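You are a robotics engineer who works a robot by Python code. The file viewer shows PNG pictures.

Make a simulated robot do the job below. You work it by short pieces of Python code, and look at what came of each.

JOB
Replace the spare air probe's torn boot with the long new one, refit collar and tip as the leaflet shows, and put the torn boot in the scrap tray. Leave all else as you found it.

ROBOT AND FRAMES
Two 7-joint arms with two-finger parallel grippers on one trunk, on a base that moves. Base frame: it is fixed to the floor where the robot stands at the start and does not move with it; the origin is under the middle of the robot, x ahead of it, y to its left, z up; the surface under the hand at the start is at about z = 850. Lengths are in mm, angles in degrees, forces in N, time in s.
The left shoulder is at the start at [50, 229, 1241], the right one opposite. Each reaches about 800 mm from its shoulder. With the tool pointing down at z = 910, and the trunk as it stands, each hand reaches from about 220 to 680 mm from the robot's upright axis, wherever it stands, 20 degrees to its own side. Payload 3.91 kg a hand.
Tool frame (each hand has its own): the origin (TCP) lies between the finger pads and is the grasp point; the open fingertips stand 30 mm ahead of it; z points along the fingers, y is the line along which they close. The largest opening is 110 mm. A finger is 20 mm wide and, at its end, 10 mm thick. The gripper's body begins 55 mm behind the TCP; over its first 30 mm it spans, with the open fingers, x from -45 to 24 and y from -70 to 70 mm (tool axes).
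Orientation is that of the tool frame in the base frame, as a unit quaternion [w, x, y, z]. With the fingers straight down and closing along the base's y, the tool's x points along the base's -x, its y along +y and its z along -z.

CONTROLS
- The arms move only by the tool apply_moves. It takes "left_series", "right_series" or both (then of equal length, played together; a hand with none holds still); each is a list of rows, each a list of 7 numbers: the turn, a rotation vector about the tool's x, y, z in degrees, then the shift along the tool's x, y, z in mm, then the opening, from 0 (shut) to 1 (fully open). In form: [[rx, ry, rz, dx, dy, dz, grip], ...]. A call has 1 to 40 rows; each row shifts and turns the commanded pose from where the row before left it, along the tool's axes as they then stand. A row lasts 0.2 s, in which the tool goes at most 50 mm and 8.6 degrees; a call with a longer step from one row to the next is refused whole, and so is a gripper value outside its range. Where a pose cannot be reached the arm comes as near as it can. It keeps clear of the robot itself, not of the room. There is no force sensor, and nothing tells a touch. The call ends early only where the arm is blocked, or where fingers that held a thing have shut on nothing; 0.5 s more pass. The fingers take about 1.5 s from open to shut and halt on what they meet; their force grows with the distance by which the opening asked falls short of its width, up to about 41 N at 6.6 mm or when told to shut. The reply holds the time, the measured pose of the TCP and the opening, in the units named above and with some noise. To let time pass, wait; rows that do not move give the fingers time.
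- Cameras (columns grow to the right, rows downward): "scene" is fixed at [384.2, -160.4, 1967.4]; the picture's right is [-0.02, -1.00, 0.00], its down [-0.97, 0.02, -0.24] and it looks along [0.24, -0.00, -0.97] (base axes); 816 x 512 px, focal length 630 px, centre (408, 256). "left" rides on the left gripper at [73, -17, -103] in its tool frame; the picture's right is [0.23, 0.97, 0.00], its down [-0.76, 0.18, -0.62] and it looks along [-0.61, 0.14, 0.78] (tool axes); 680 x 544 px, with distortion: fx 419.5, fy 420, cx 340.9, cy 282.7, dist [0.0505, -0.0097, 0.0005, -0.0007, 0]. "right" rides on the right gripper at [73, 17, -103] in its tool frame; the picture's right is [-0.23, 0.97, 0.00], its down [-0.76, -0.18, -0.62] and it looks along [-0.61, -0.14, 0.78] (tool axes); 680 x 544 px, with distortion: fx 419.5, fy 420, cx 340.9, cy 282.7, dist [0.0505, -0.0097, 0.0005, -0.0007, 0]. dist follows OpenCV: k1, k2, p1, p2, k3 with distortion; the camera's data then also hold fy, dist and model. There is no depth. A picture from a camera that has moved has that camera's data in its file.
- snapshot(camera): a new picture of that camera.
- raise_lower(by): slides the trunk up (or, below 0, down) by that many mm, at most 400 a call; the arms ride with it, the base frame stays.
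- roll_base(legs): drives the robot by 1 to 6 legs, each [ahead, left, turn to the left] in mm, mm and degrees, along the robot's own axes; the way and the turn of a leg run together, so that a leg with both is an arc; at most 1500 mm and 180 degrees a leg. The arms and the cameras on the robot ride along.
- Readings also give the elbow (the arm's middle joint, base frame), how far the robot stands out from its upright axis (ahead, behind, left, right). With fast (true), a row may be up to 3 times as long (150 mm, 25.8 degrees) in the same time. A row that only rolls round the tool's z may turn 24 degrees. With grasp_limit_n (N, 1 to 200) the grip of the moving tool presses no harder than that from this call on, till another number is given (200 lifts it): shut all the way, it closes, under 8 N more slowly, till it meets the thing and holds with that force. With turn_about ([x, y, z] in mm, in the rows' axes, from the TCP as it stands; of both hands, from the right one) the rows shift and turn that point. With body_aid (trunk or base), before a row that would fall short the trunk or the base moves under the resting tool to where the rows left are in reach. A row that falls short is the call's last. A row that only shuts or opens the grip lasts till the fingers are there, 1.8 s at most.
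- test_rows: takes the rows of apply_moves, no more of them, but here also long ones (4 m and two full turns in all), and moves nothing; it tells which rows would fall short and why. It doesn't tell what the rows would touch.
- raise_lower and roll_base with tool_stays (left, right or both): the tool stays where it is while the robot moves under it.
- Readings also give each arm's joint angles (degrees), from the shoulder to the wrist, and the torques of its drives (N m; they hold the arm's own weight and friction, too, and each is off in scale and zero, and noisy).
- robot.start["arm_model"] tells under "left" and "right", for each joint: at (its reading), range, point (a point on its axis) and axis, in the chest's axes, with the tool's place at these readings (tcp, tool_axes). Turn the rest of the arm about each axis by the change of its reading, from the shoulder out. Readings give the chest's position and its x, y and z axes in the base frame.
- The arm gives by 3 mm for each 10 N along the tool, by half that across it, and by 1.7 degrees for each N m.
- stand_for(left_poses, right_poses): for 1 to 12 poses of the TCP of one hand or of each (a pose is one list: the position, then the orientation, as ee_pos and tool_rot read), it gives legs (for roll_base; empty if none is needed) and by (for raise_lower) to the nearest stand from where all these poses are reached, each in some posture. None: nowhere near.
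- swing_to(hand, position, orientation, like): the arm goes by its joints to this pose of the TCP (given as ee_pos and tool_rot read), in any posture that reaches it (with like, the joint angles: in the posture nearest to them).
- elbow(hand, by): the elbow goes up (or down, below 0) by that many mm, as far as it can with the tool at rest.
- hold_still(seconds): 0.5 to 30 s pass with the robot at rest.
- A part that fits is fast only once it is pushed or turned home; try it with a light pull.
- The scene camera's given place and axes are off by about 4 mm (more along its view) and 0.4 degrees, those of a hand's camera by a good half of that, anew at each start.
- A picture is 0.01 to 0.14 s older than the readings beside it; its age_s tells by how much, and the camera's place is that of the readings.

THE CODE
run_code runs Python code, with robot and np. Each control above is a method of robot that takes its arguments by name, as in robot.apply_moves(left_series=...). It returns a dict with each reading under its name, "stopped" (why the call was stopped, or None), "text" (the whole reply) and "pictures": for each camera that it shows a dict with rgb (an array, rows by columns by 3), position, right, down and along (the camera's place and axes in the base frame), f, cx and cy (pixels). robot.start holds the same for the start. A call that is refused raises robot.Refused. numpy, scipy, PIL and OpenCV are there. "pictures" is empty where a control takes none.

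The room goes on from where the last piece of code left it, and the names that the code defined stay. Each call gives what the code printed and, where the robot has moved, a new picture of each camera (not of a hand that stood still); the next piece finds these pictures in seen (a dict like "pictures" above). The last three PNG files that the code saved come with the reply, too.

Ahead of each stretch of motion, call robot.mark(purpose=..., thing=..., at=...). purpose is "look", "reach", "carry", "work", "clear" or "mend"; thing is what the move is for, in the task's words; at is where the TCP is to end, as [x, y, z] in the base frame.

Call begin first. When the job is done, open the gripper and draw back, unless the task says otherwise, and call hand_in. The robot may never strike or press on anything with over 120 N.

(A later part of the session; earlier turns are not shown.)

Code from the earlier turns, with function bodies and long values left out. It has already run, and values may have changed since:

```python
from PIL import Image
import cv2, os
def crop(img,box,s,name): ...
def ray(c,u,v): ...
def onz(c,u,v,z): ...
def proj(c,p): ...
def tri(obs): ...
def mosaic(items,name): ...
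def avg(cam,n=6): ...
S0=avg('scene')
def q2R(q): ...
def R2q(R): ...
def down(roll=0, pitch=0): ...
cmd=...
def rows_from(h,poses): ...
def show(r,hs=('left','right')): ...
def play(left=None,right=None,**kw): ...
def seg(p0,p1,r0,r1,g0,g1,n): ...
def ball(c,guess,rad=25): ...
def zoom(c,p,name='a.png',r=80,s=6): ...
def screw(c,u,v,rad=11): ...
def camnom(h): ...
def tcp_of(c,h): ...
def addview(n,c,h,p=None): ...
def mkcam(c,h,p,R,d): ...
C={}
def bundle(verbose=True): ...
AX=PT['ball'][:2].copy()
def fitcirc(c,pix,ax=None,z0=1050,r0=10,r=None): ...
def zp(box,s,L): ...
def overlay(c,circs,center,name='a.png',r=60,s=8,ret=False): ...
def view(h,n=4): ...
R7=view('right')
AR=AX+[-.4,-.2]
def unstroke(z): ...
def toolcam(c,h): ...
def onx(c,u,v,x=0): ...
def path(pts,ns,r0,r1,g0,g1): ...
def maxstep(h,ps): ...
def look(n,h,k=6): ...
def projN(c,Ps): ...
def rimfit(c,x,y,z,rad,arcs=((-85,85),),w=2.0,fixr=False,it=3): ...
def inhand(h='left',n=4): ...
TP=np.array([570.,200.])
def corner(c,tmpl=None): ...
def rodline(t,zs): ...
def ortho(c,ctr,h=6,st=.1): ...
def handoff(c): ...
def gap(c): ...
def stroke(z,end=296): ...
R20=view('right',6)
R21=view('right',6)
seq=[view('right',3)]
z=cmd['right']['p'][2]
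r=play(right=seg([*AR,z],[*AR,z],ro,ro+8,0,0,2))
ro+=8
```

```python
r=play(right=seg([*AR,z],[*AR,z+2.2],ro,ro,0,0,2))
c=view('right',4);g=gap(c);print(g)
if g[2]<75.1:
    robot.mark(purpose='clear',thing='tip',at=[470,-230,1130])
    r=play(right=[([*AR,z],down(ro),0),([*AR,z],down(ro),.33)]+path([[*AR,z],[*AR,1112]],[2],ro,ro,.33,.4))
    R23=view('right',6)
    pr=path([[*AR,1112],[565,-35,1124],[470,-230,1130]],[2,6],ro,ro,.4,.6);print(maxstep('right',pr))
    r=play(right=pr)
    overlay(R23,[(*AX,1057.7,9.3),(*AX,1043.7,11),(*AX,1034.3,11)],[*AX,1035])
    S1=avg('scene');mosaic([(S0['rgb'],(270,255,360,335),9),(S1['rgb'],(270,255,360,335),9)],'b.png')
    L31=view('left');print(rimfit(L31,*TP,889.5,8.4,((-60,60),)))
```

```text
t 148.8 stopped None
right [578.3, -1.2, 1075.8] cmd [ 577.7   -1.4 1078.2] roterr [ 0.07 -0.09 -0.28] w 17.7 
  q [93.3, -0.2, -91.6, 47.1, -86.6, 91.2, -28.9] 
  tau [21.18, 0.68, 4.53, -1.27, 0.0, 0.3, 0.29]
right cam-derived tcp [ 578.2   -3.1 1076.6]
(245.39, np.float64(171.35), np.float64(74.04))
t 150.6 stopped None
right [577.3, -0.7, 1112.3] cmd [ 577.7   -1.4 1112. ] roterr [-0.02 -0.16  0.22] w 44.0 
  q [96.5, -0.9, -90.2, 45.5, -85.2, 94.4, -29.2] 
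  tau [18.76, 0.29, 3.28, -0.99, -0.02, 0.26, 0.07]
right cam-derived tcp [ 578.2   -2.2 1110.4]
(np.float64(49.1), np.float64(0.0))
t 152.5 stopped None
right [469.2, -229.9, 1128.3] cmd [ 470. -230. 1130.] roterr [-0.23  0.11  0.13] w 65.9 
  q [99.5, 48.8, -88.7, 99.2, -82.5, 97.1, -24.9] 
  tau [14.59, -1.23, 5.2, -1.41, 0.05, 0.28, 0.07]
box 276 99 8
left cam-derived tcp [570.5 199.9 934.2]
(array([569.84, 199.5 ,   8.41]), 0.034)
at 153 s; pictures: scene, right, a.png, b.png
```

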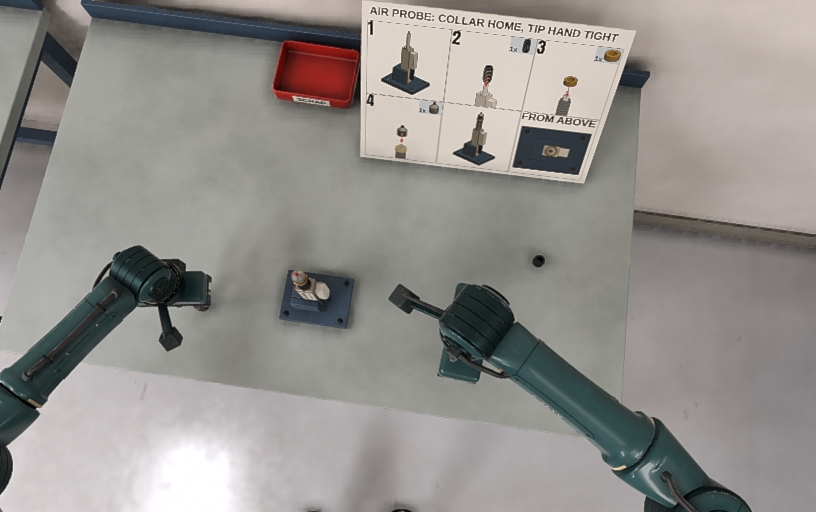

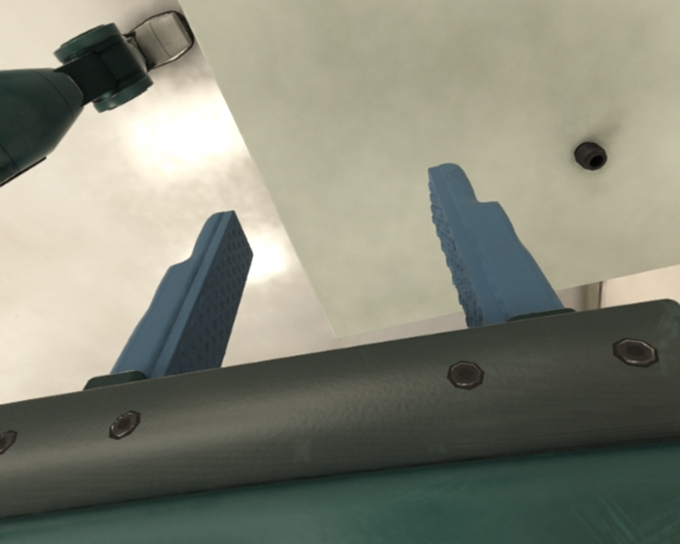

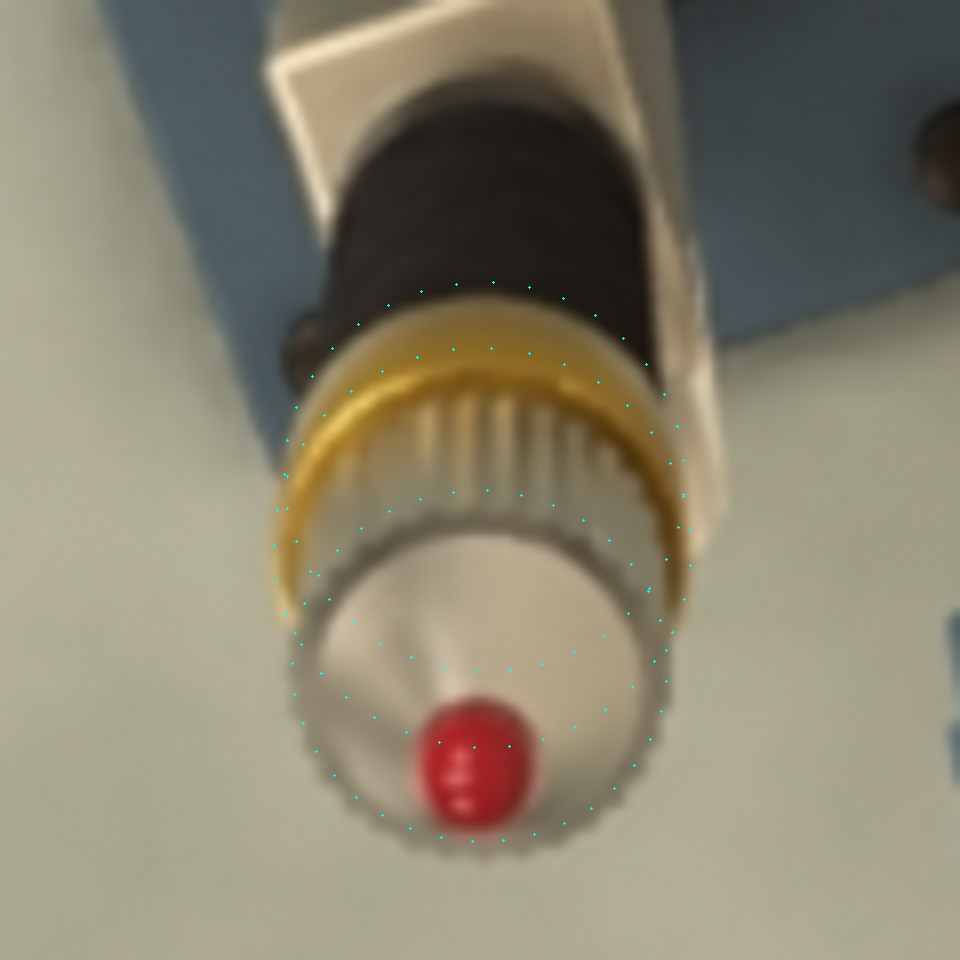

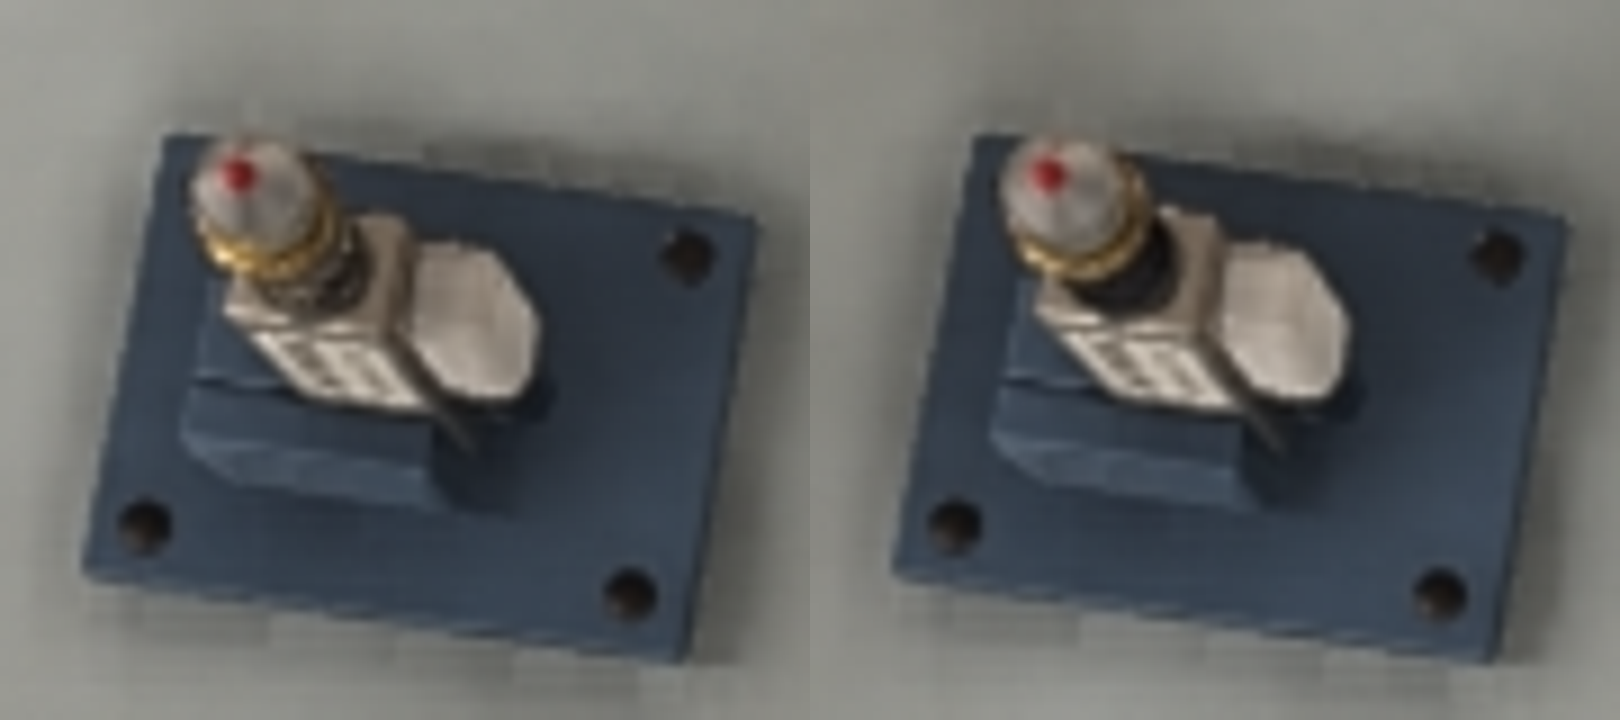

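```python
Sc=C['S0'];zz=lambda x,y:(260+x/8-.5,25+y/8-.5)
print('bottom near edge',onz(Sc,*zz(150,595),850).round(),onz(Sc,*zz(700,668),850).round())
for z_ in(880,890,900):
    print(z_,[onz(Sc,*zz(*q),z_)[:2].round().tolist() for q in[(100,520),(720,612),(795,205),(195,120)]])
print('R3 rim corner',tri([(C['R3'],80,362),(Sc,*zz(108,515))]))
crop(R7['rgb'],(0,270,140,410),6,'a.png')
print(r['robot x, y, heading'],r['stands out'],r['trunk travel left (down, up)'],r['chest position'])
for pit in(-25,-35):
    print(pit,robot.stand_for(left_poses=[[1000,22,895,*R2q(down(9,pit))]])['text'])
```

```text
bottom near edge [972.  77. 850.] [949. -56. 850.]
880 [[976.0, 83.0], [948.0, -63.0], [1055.0, -82.0], [1081.0, 63.0]]
890 [[970.0, 81.0], [943.0, -64.0], [1049.0, -82.0], [1075.0, 61.0]]
900 [[965.0, 79.0], [938.0, -65.0], [1042.0, -83.0], [1068.0, 59.0]]
R3 rim corner (array([972.7,  81.5, 887. ]), [1.9, 1.9])
[-3.6, -1.4, 0.1] [619.0, 295.0, 427.0, 512.0] [-461.0, 42.0] [-0.1, -0.2, 1241.7]
-25 legs: [[225.0, 150.0, 0.0], [0.0, 0.0, -90.0]]
by: -100.0
-35 legs: [[225.0, 150.0, 0.0], [0.0, 0.0, -60.0]]
by: -300.0
at 153 s; pictures: scene, a.png
```

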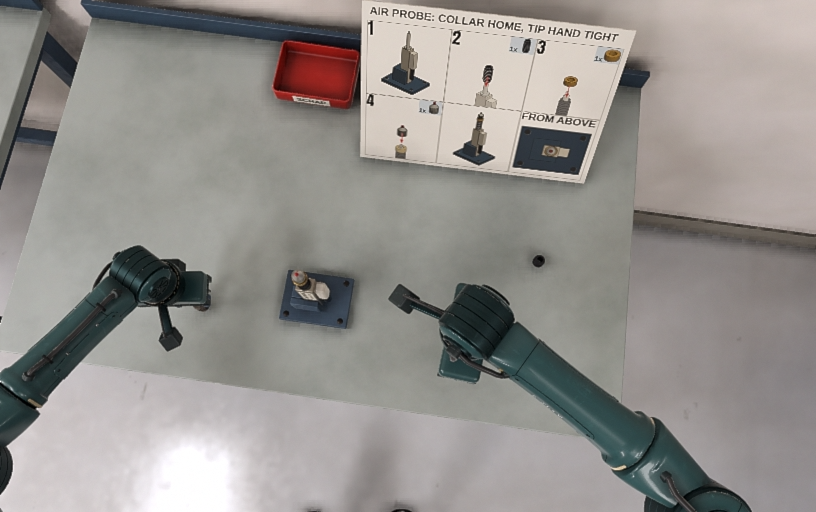

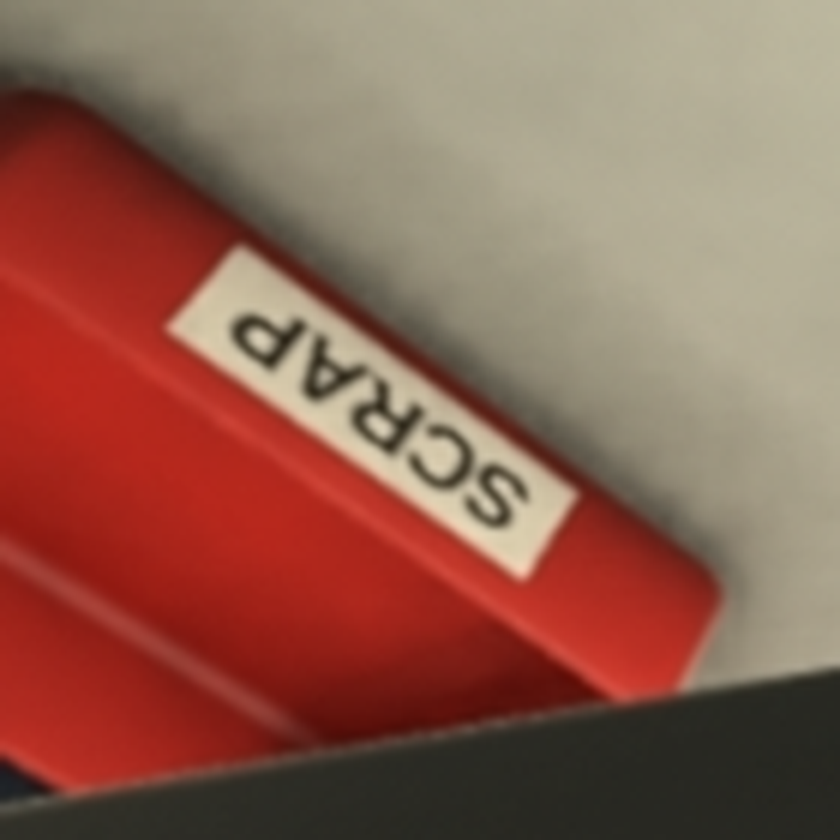

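```python
TP2=np.array([569.5,199.7])
robot.mark(purpose='reach',thing='torn boot',at=[*TP2,898.6])
pl=path([cmd['left']['p'],[*TP2,898.6]],[4],0,0,.33,.29);pl+=[(pl[-1][0],pl[-1][1],0)]
r=play(left=pl)
assert 16<r['left_gripper_width']<21
robot.mark(purpose='carry',thing='torn boot',at=[988,22,898])
pl=path([[*TP2,898.6],[573,199,925],[715,150,980]],[2,6],0,0,0,0)
pl=[(p,down(9*max(i-1,0)/6,-35*max(i-1,0)/6),0) for i,(p,_,_) in enumerate(pl)]
print(maxstep('left',pl));tt=robot.test_rows(left_series=rows_from('left',pl))['text'];print(tt)
if tt.startswith('every'):
    r=play(left=pl)
    r=robot.roll_base(legs=[[140,56,-45]],tool_stays='left');print(r['text'])
```

```text
t 154.2 stopped None
left [569.1, 200.8, 898.4] cmd [569.5 199.7 898.6] roterr [0.   0.23 0.  ] w 18.2 
  q [77.0, 27.3, -96.9, 62.0, 85.7, -73.5, 36.1] 
  tau [14.5, -0.09, 5.02, 0.26, -0.1, 0.04, 0.12]
(np.float64(37.6), np.float64(6.0))
every row is in reach
t 156.3 stopped None
left [714.0, 151.0, 979.0] cmd [715. 150. 980.] roterr [ 0.08 -0.02  0.11] w 18.2 
  q [80.9, 18.2, -94.1, 49.7, 70.4, -47.7, 31.0] 
  tau [16.1, -0.54, 5.16, -0.17, -0.18, 0.51, 0.04]
time_s: 163.0
left_ee_pos: [711.6, 153.9, 978.4]
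left_tool_rot: [0.3, 0.069, 0.951, -0.023]
left_gripper_width: 18.2
left_joint angles: [76.9, 114.1, -105.3, 131.7, 37.8, -51.5, 76.2]
left_joint torques: [1.97, 1.19, 5.11, 1.13, -0.5, 0.14, 0.07]
left_elbow: [470.6, 406.6, 1260.2]
right_ee_pos: [319.0, -494.5, 1128.6]
right_tool_rot: [0.002, 0.963, 0.27, 0.002]
right_gripper_width: 65.9
right_joint angles: [99.6, 48.6, -88.7, 98.9, -82.4, 97.3, -24.9]
right_joint torques: [14.28, -0.61, 5.23, -1.16, -0.07, 0.2, 0.13]
right_elbow: [20.5, -508.5, 1281.2]
trunk travel left (down, up): [-461.0, 42.0]
robot x, y, heading: [148.8, -2.8, -44.6]
stands out: [530.0, 295.0, 580.0, 511.0]
chest position: [146.4, -0.8, 1240.8]
chest axes: [[0.7122, -0.7019, 0.0003], [0.7019, 0.7122, -0.0002], [0.0, 0.0003, 1.0]]
at 163 s; pictures: scene, right, left
```

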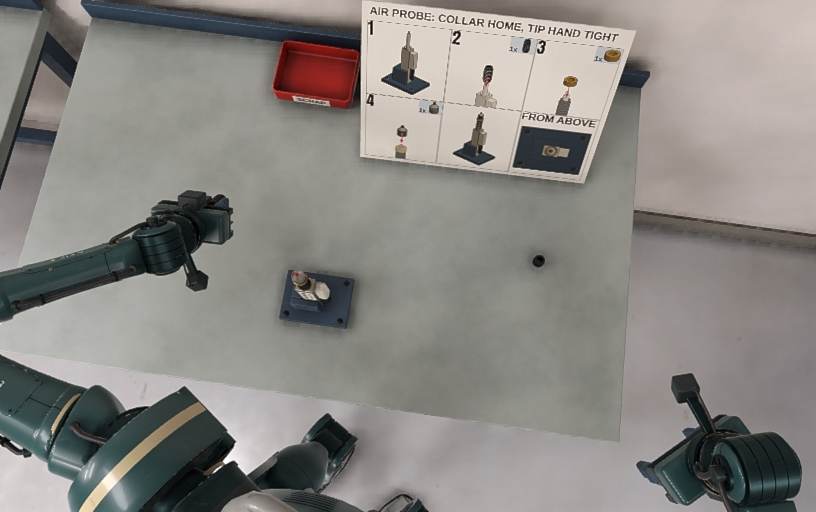

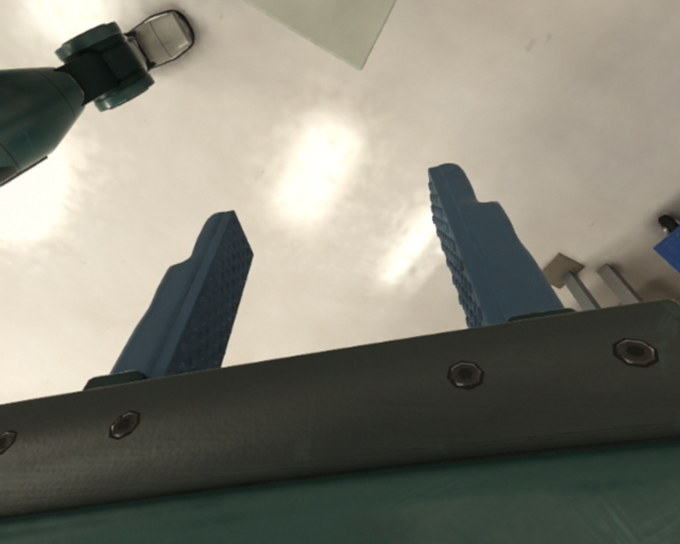

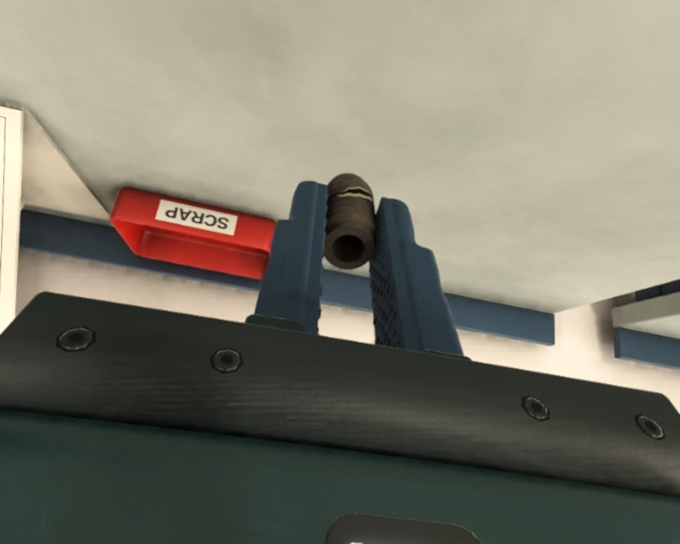

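```python
c=avg('left',1);p_,R_=tcp_of(c,'left');print(p_,np.degrees((down(9,-35).inv()*R_).as_rotvec()))
cmd['left'].update(p=(p_+np.array(r['left_ee_pos']))/2+[0,0,.5],R=R_)
RT=down(9,-35)
def pp(pts,ns,g0,g1):return [(p,RT,g) for p,_,g in path(pts,ns,0,0,g0,g1)]
pl=pp([cmd['left']['p'],[945,34,958],[980,23,925]],[7,3],0,0)
tt=robot.test_rows(left_series=rows_from('left',pl+[([988,22,896],RT,0)]))['text'];print(tt,maxstep('left',pl))
if tt.startswith('every'):
    r=play(left=pl)
    L32=view('left');S2=avg('scene',3);crop(S2['rgb'],(240,20,400,160),6,'a.png')
    im=L32['rgb'].copy()
    for q in [(973,82,884),(946,-63,884),(1052,-82,884),(1078,62,884),(972,77,850),(949,-56,850)]:
        u,v=proj(L32,q);cv2.circle(im,(int(u),int(v)),3,(0,255,255),-1)
    Image.fromarray(im).save('b.png')
```

```text
[713.01195585 155.39617241 979.83502362] [-0.2568961  -0.03533158 -0.57377548]
every row is in reach (np.float64(51.7), np.float64(0.6))
Traceback (most recent call last):
  File "code61", line 9, in <module>
    r=play(left=pl)
  File "code4", line 28, in play
    r=robot.apply_moves(**a,**kw)
Refused: row 4 steps farther than a row can; nothing moved
at 163 s; pictures: scene
```

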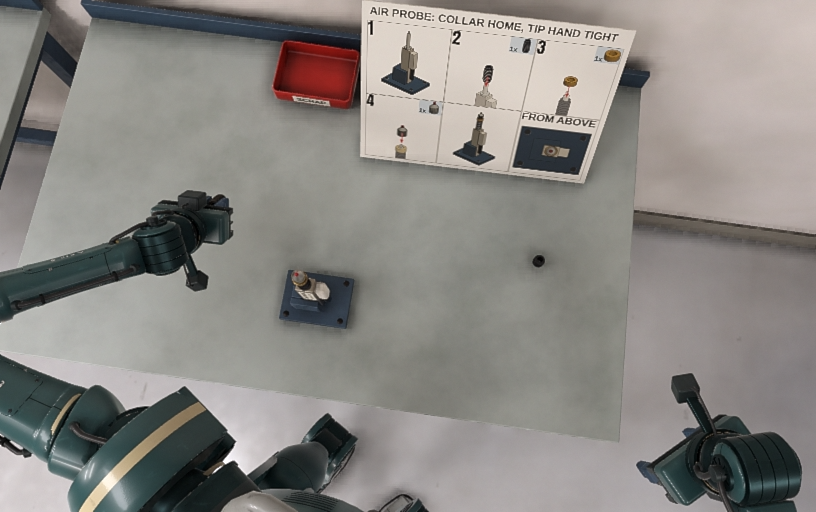

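```python
pl=pp([cmd['left']['p'],[945,34,958],[980,23,925]],[8,3],0,0);print(maxstep('left',pl))
r=play(left=pl)
L32=view('left');S2=avg('scene',3);crop(S2['rgb'],(240,20,400,160),6,'a.png')
im=L32['rgb'].copy()
for q in [(973,82,884),(946,-63,884),(1052,-82,884),(1078,62,884),(972,77,850),(949,-56,850)]:
    u,v=proj(L32,q);cv2.circle(im,(int(u),int(v)),3,(0,255,255),-1)
Image.fromarray(im).save('b.png')
```

```text
(np.float64(45.4), np.float64(0.6))
t 165.5 stopped None
left [981.0, 22.8, 923.4] cmd [980.  23. 925.] roterr [ 0.13  0.08 -0.14] w 18.2 
  q [75.7, 60.2, -100.4, 54.5, 71.6, -38.9, 45.5] 
  tau [11.66, 2.68, 5.04, -0.91, -0.39, 0.48, 0.13]
left cam-derived tcp [981.1  23.3 923.8]
at 166 s; pictures: scene, left, a.png, b.png
```

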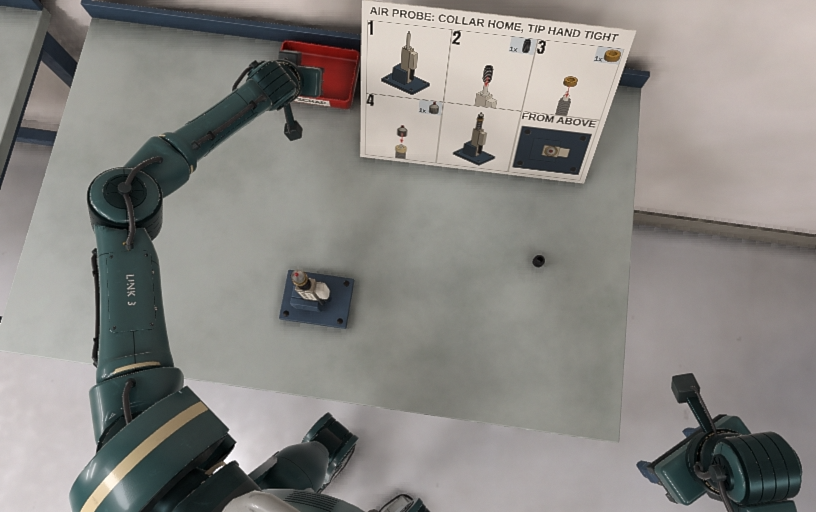

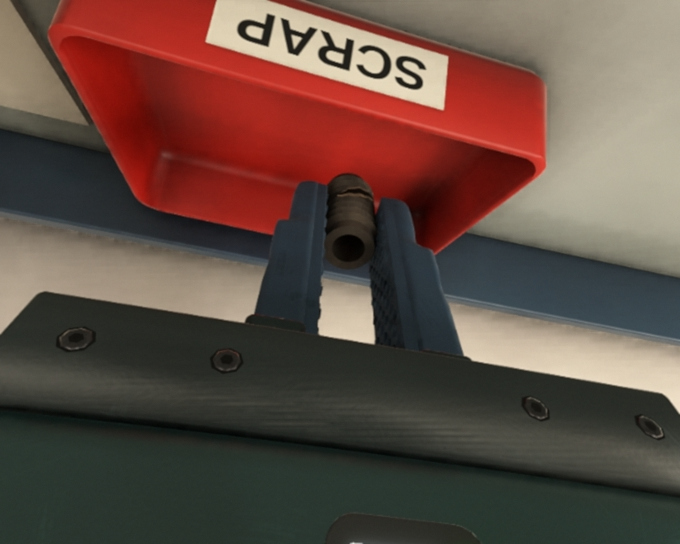

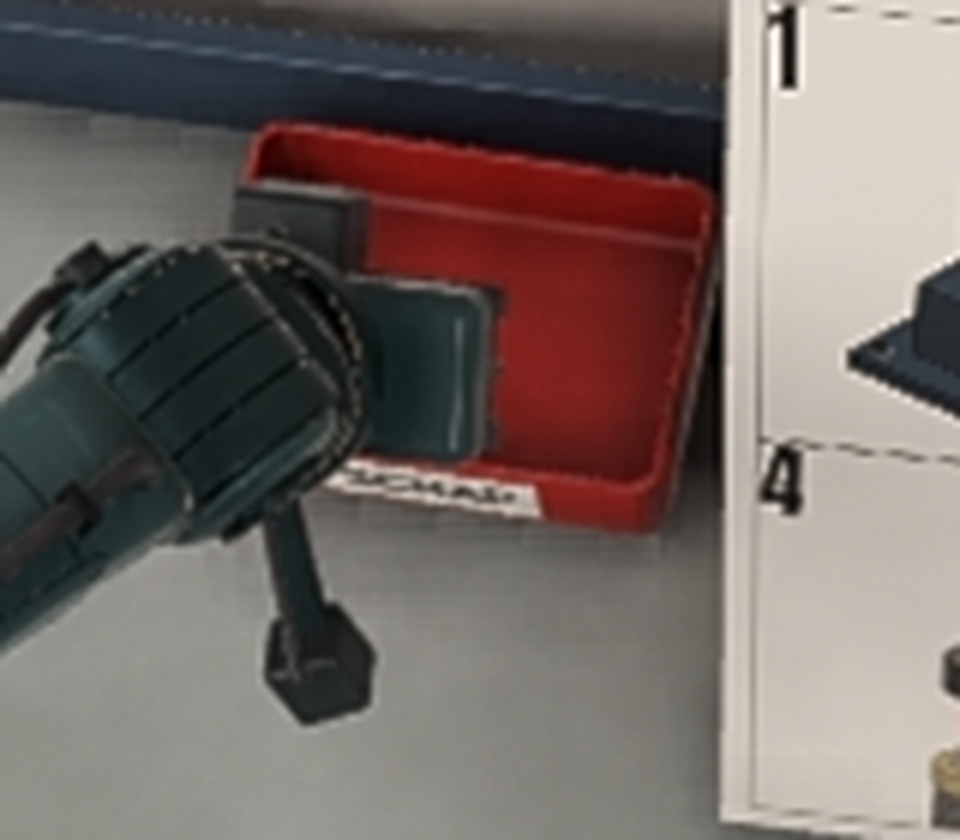

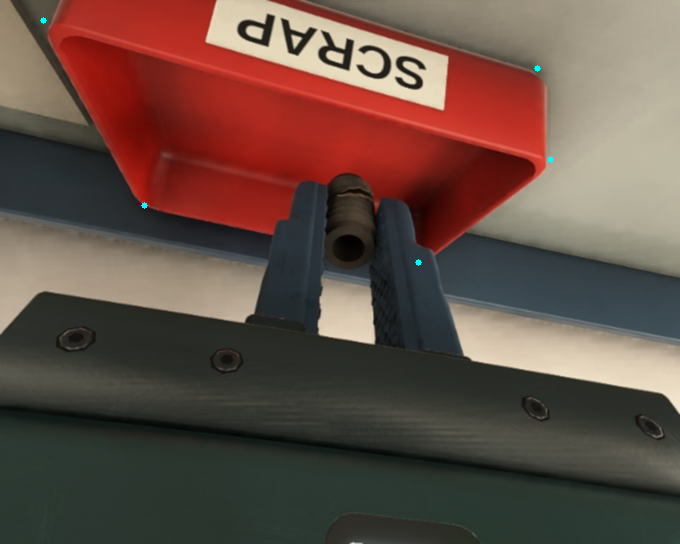

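```python
robot.mark(purpose='carry',thing='torn boot',at=[990,19,899])
r=play(left=pp([cmd['left']['p'],[990,19,899]],[4],0,0))
robot.mark(purpose='clear',thing='torn boot',at=[850,140,1020])
pl=[([990,19,899],RT,.35)]*2+pp([[990,19,899],[968,23,950],[850,140,1020]],[3,6],.35,.6);print(maxstep('left',pl))
r=play(left=pl)
S3=avg('scene',4);mosaic([(S0['rgb'],(260,25,380,120),7),(S3['rgb'],(260,25,380,120),7)],'a.png')
mosaic([(S0['rgb'],(270,255,360,335),7),(S3['rgb'],(270,255,360,335),7),(S3['rgb'],(518,241,558,281),7)],'b.png')
```

```text
t 166.6 stopped None
left [990.3, 19.2, 898.9] cmd [990.  19. 899.] roterr [-0.13 -0.02 -0.18] w 18.2 
  q [71.8, 55.4, -99.0, 45.9, 75.3, -35.6, 41.2] 
  tau [10.88, 2.28, 3.82, -1.36, -0.26, 0.43, 0.1]
(np.float64(41.5), np.float64(0.0))
t 169.6 stopped None
left [849.6, 141.1, 1017.6] cmd [ 850.  140. 1020.] roterr [-0.04 -0.28 -0.2 ] w 65.7 
  q [85.7, 99.5, -97.9, 104.7, 59.5, -53.4, 53.2] 
  tau [4.3, -0.37, 6.8, -0.35, -0.33, 0.34, 0.01]
at 170 s; pictures: scene, left, a.png, b.png
```

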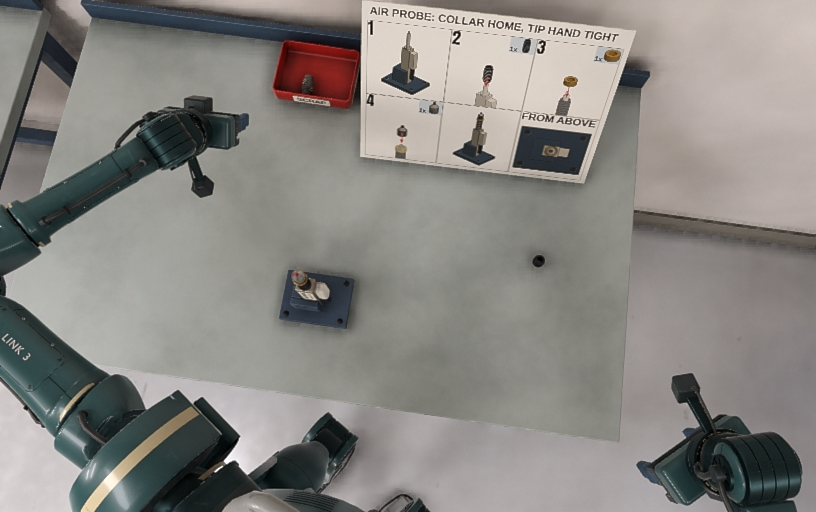

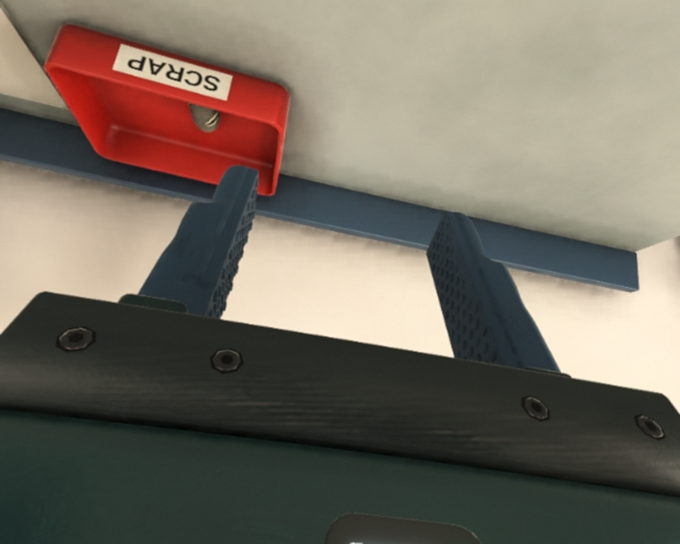

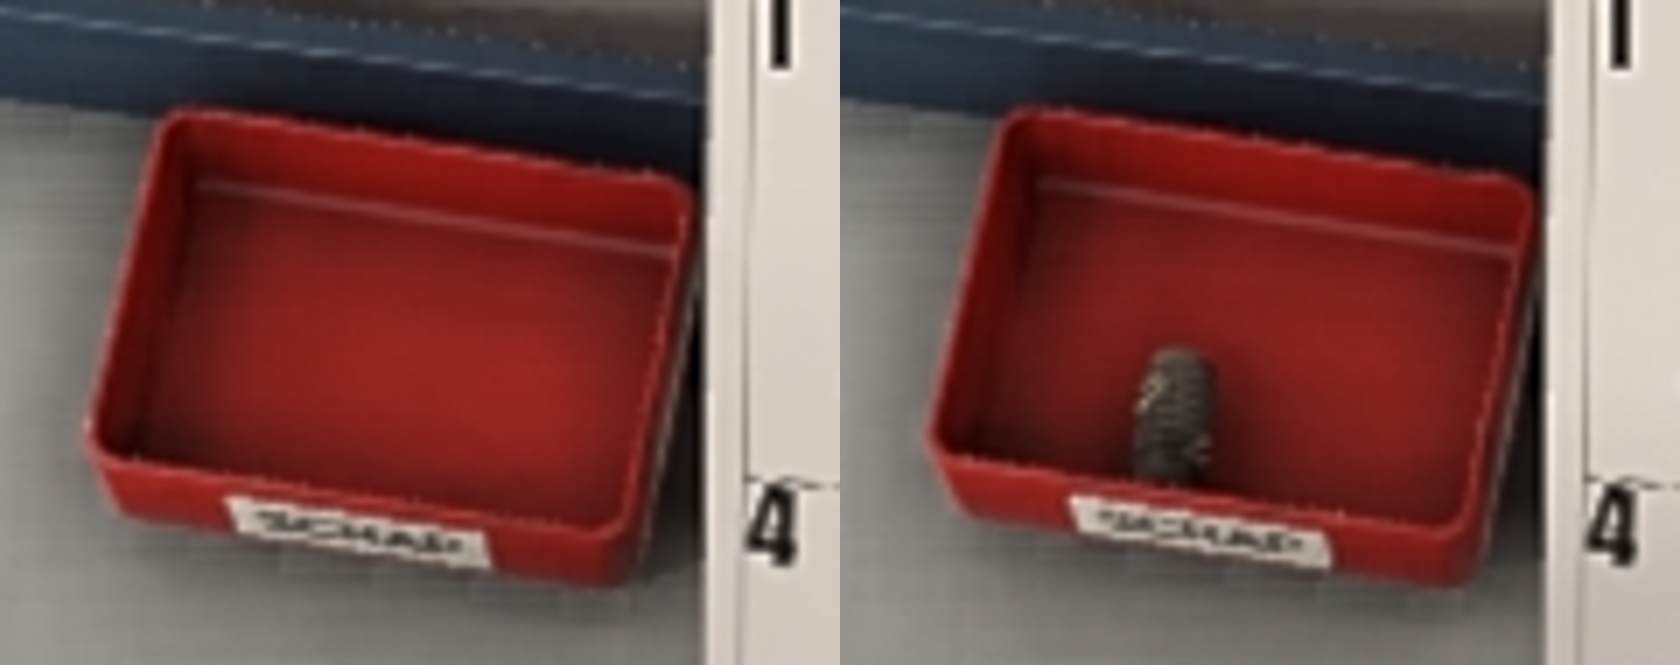

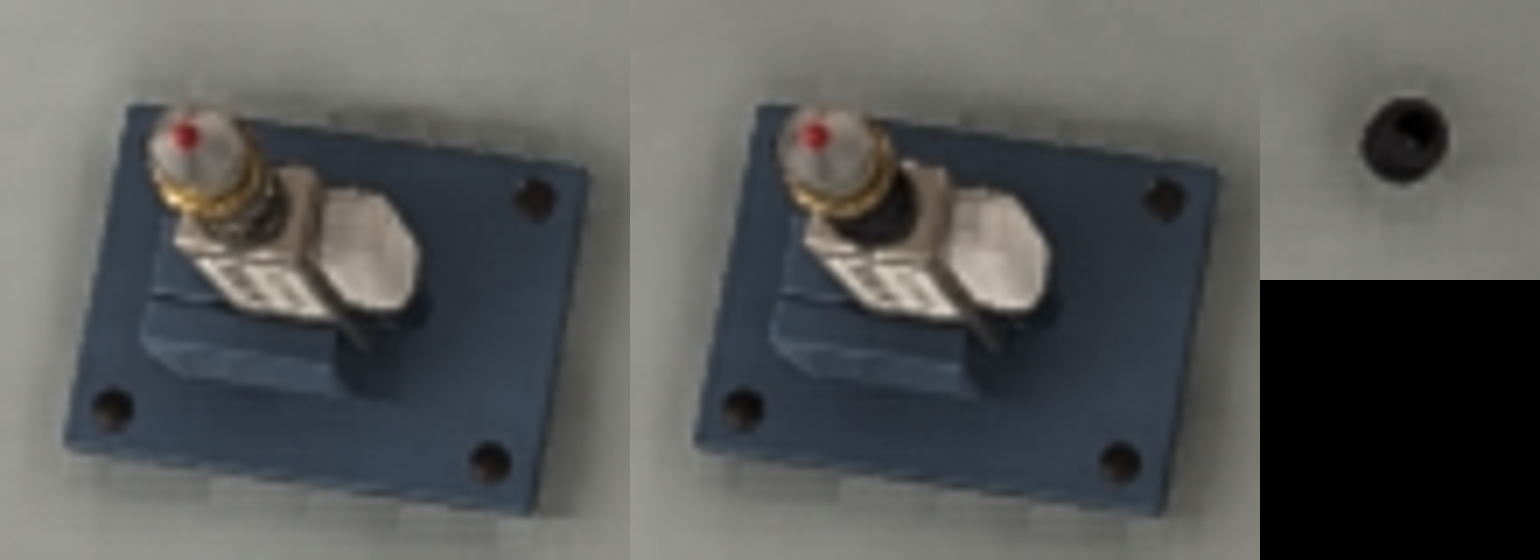

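Request:
hand_in()

```text
Handed in.
```

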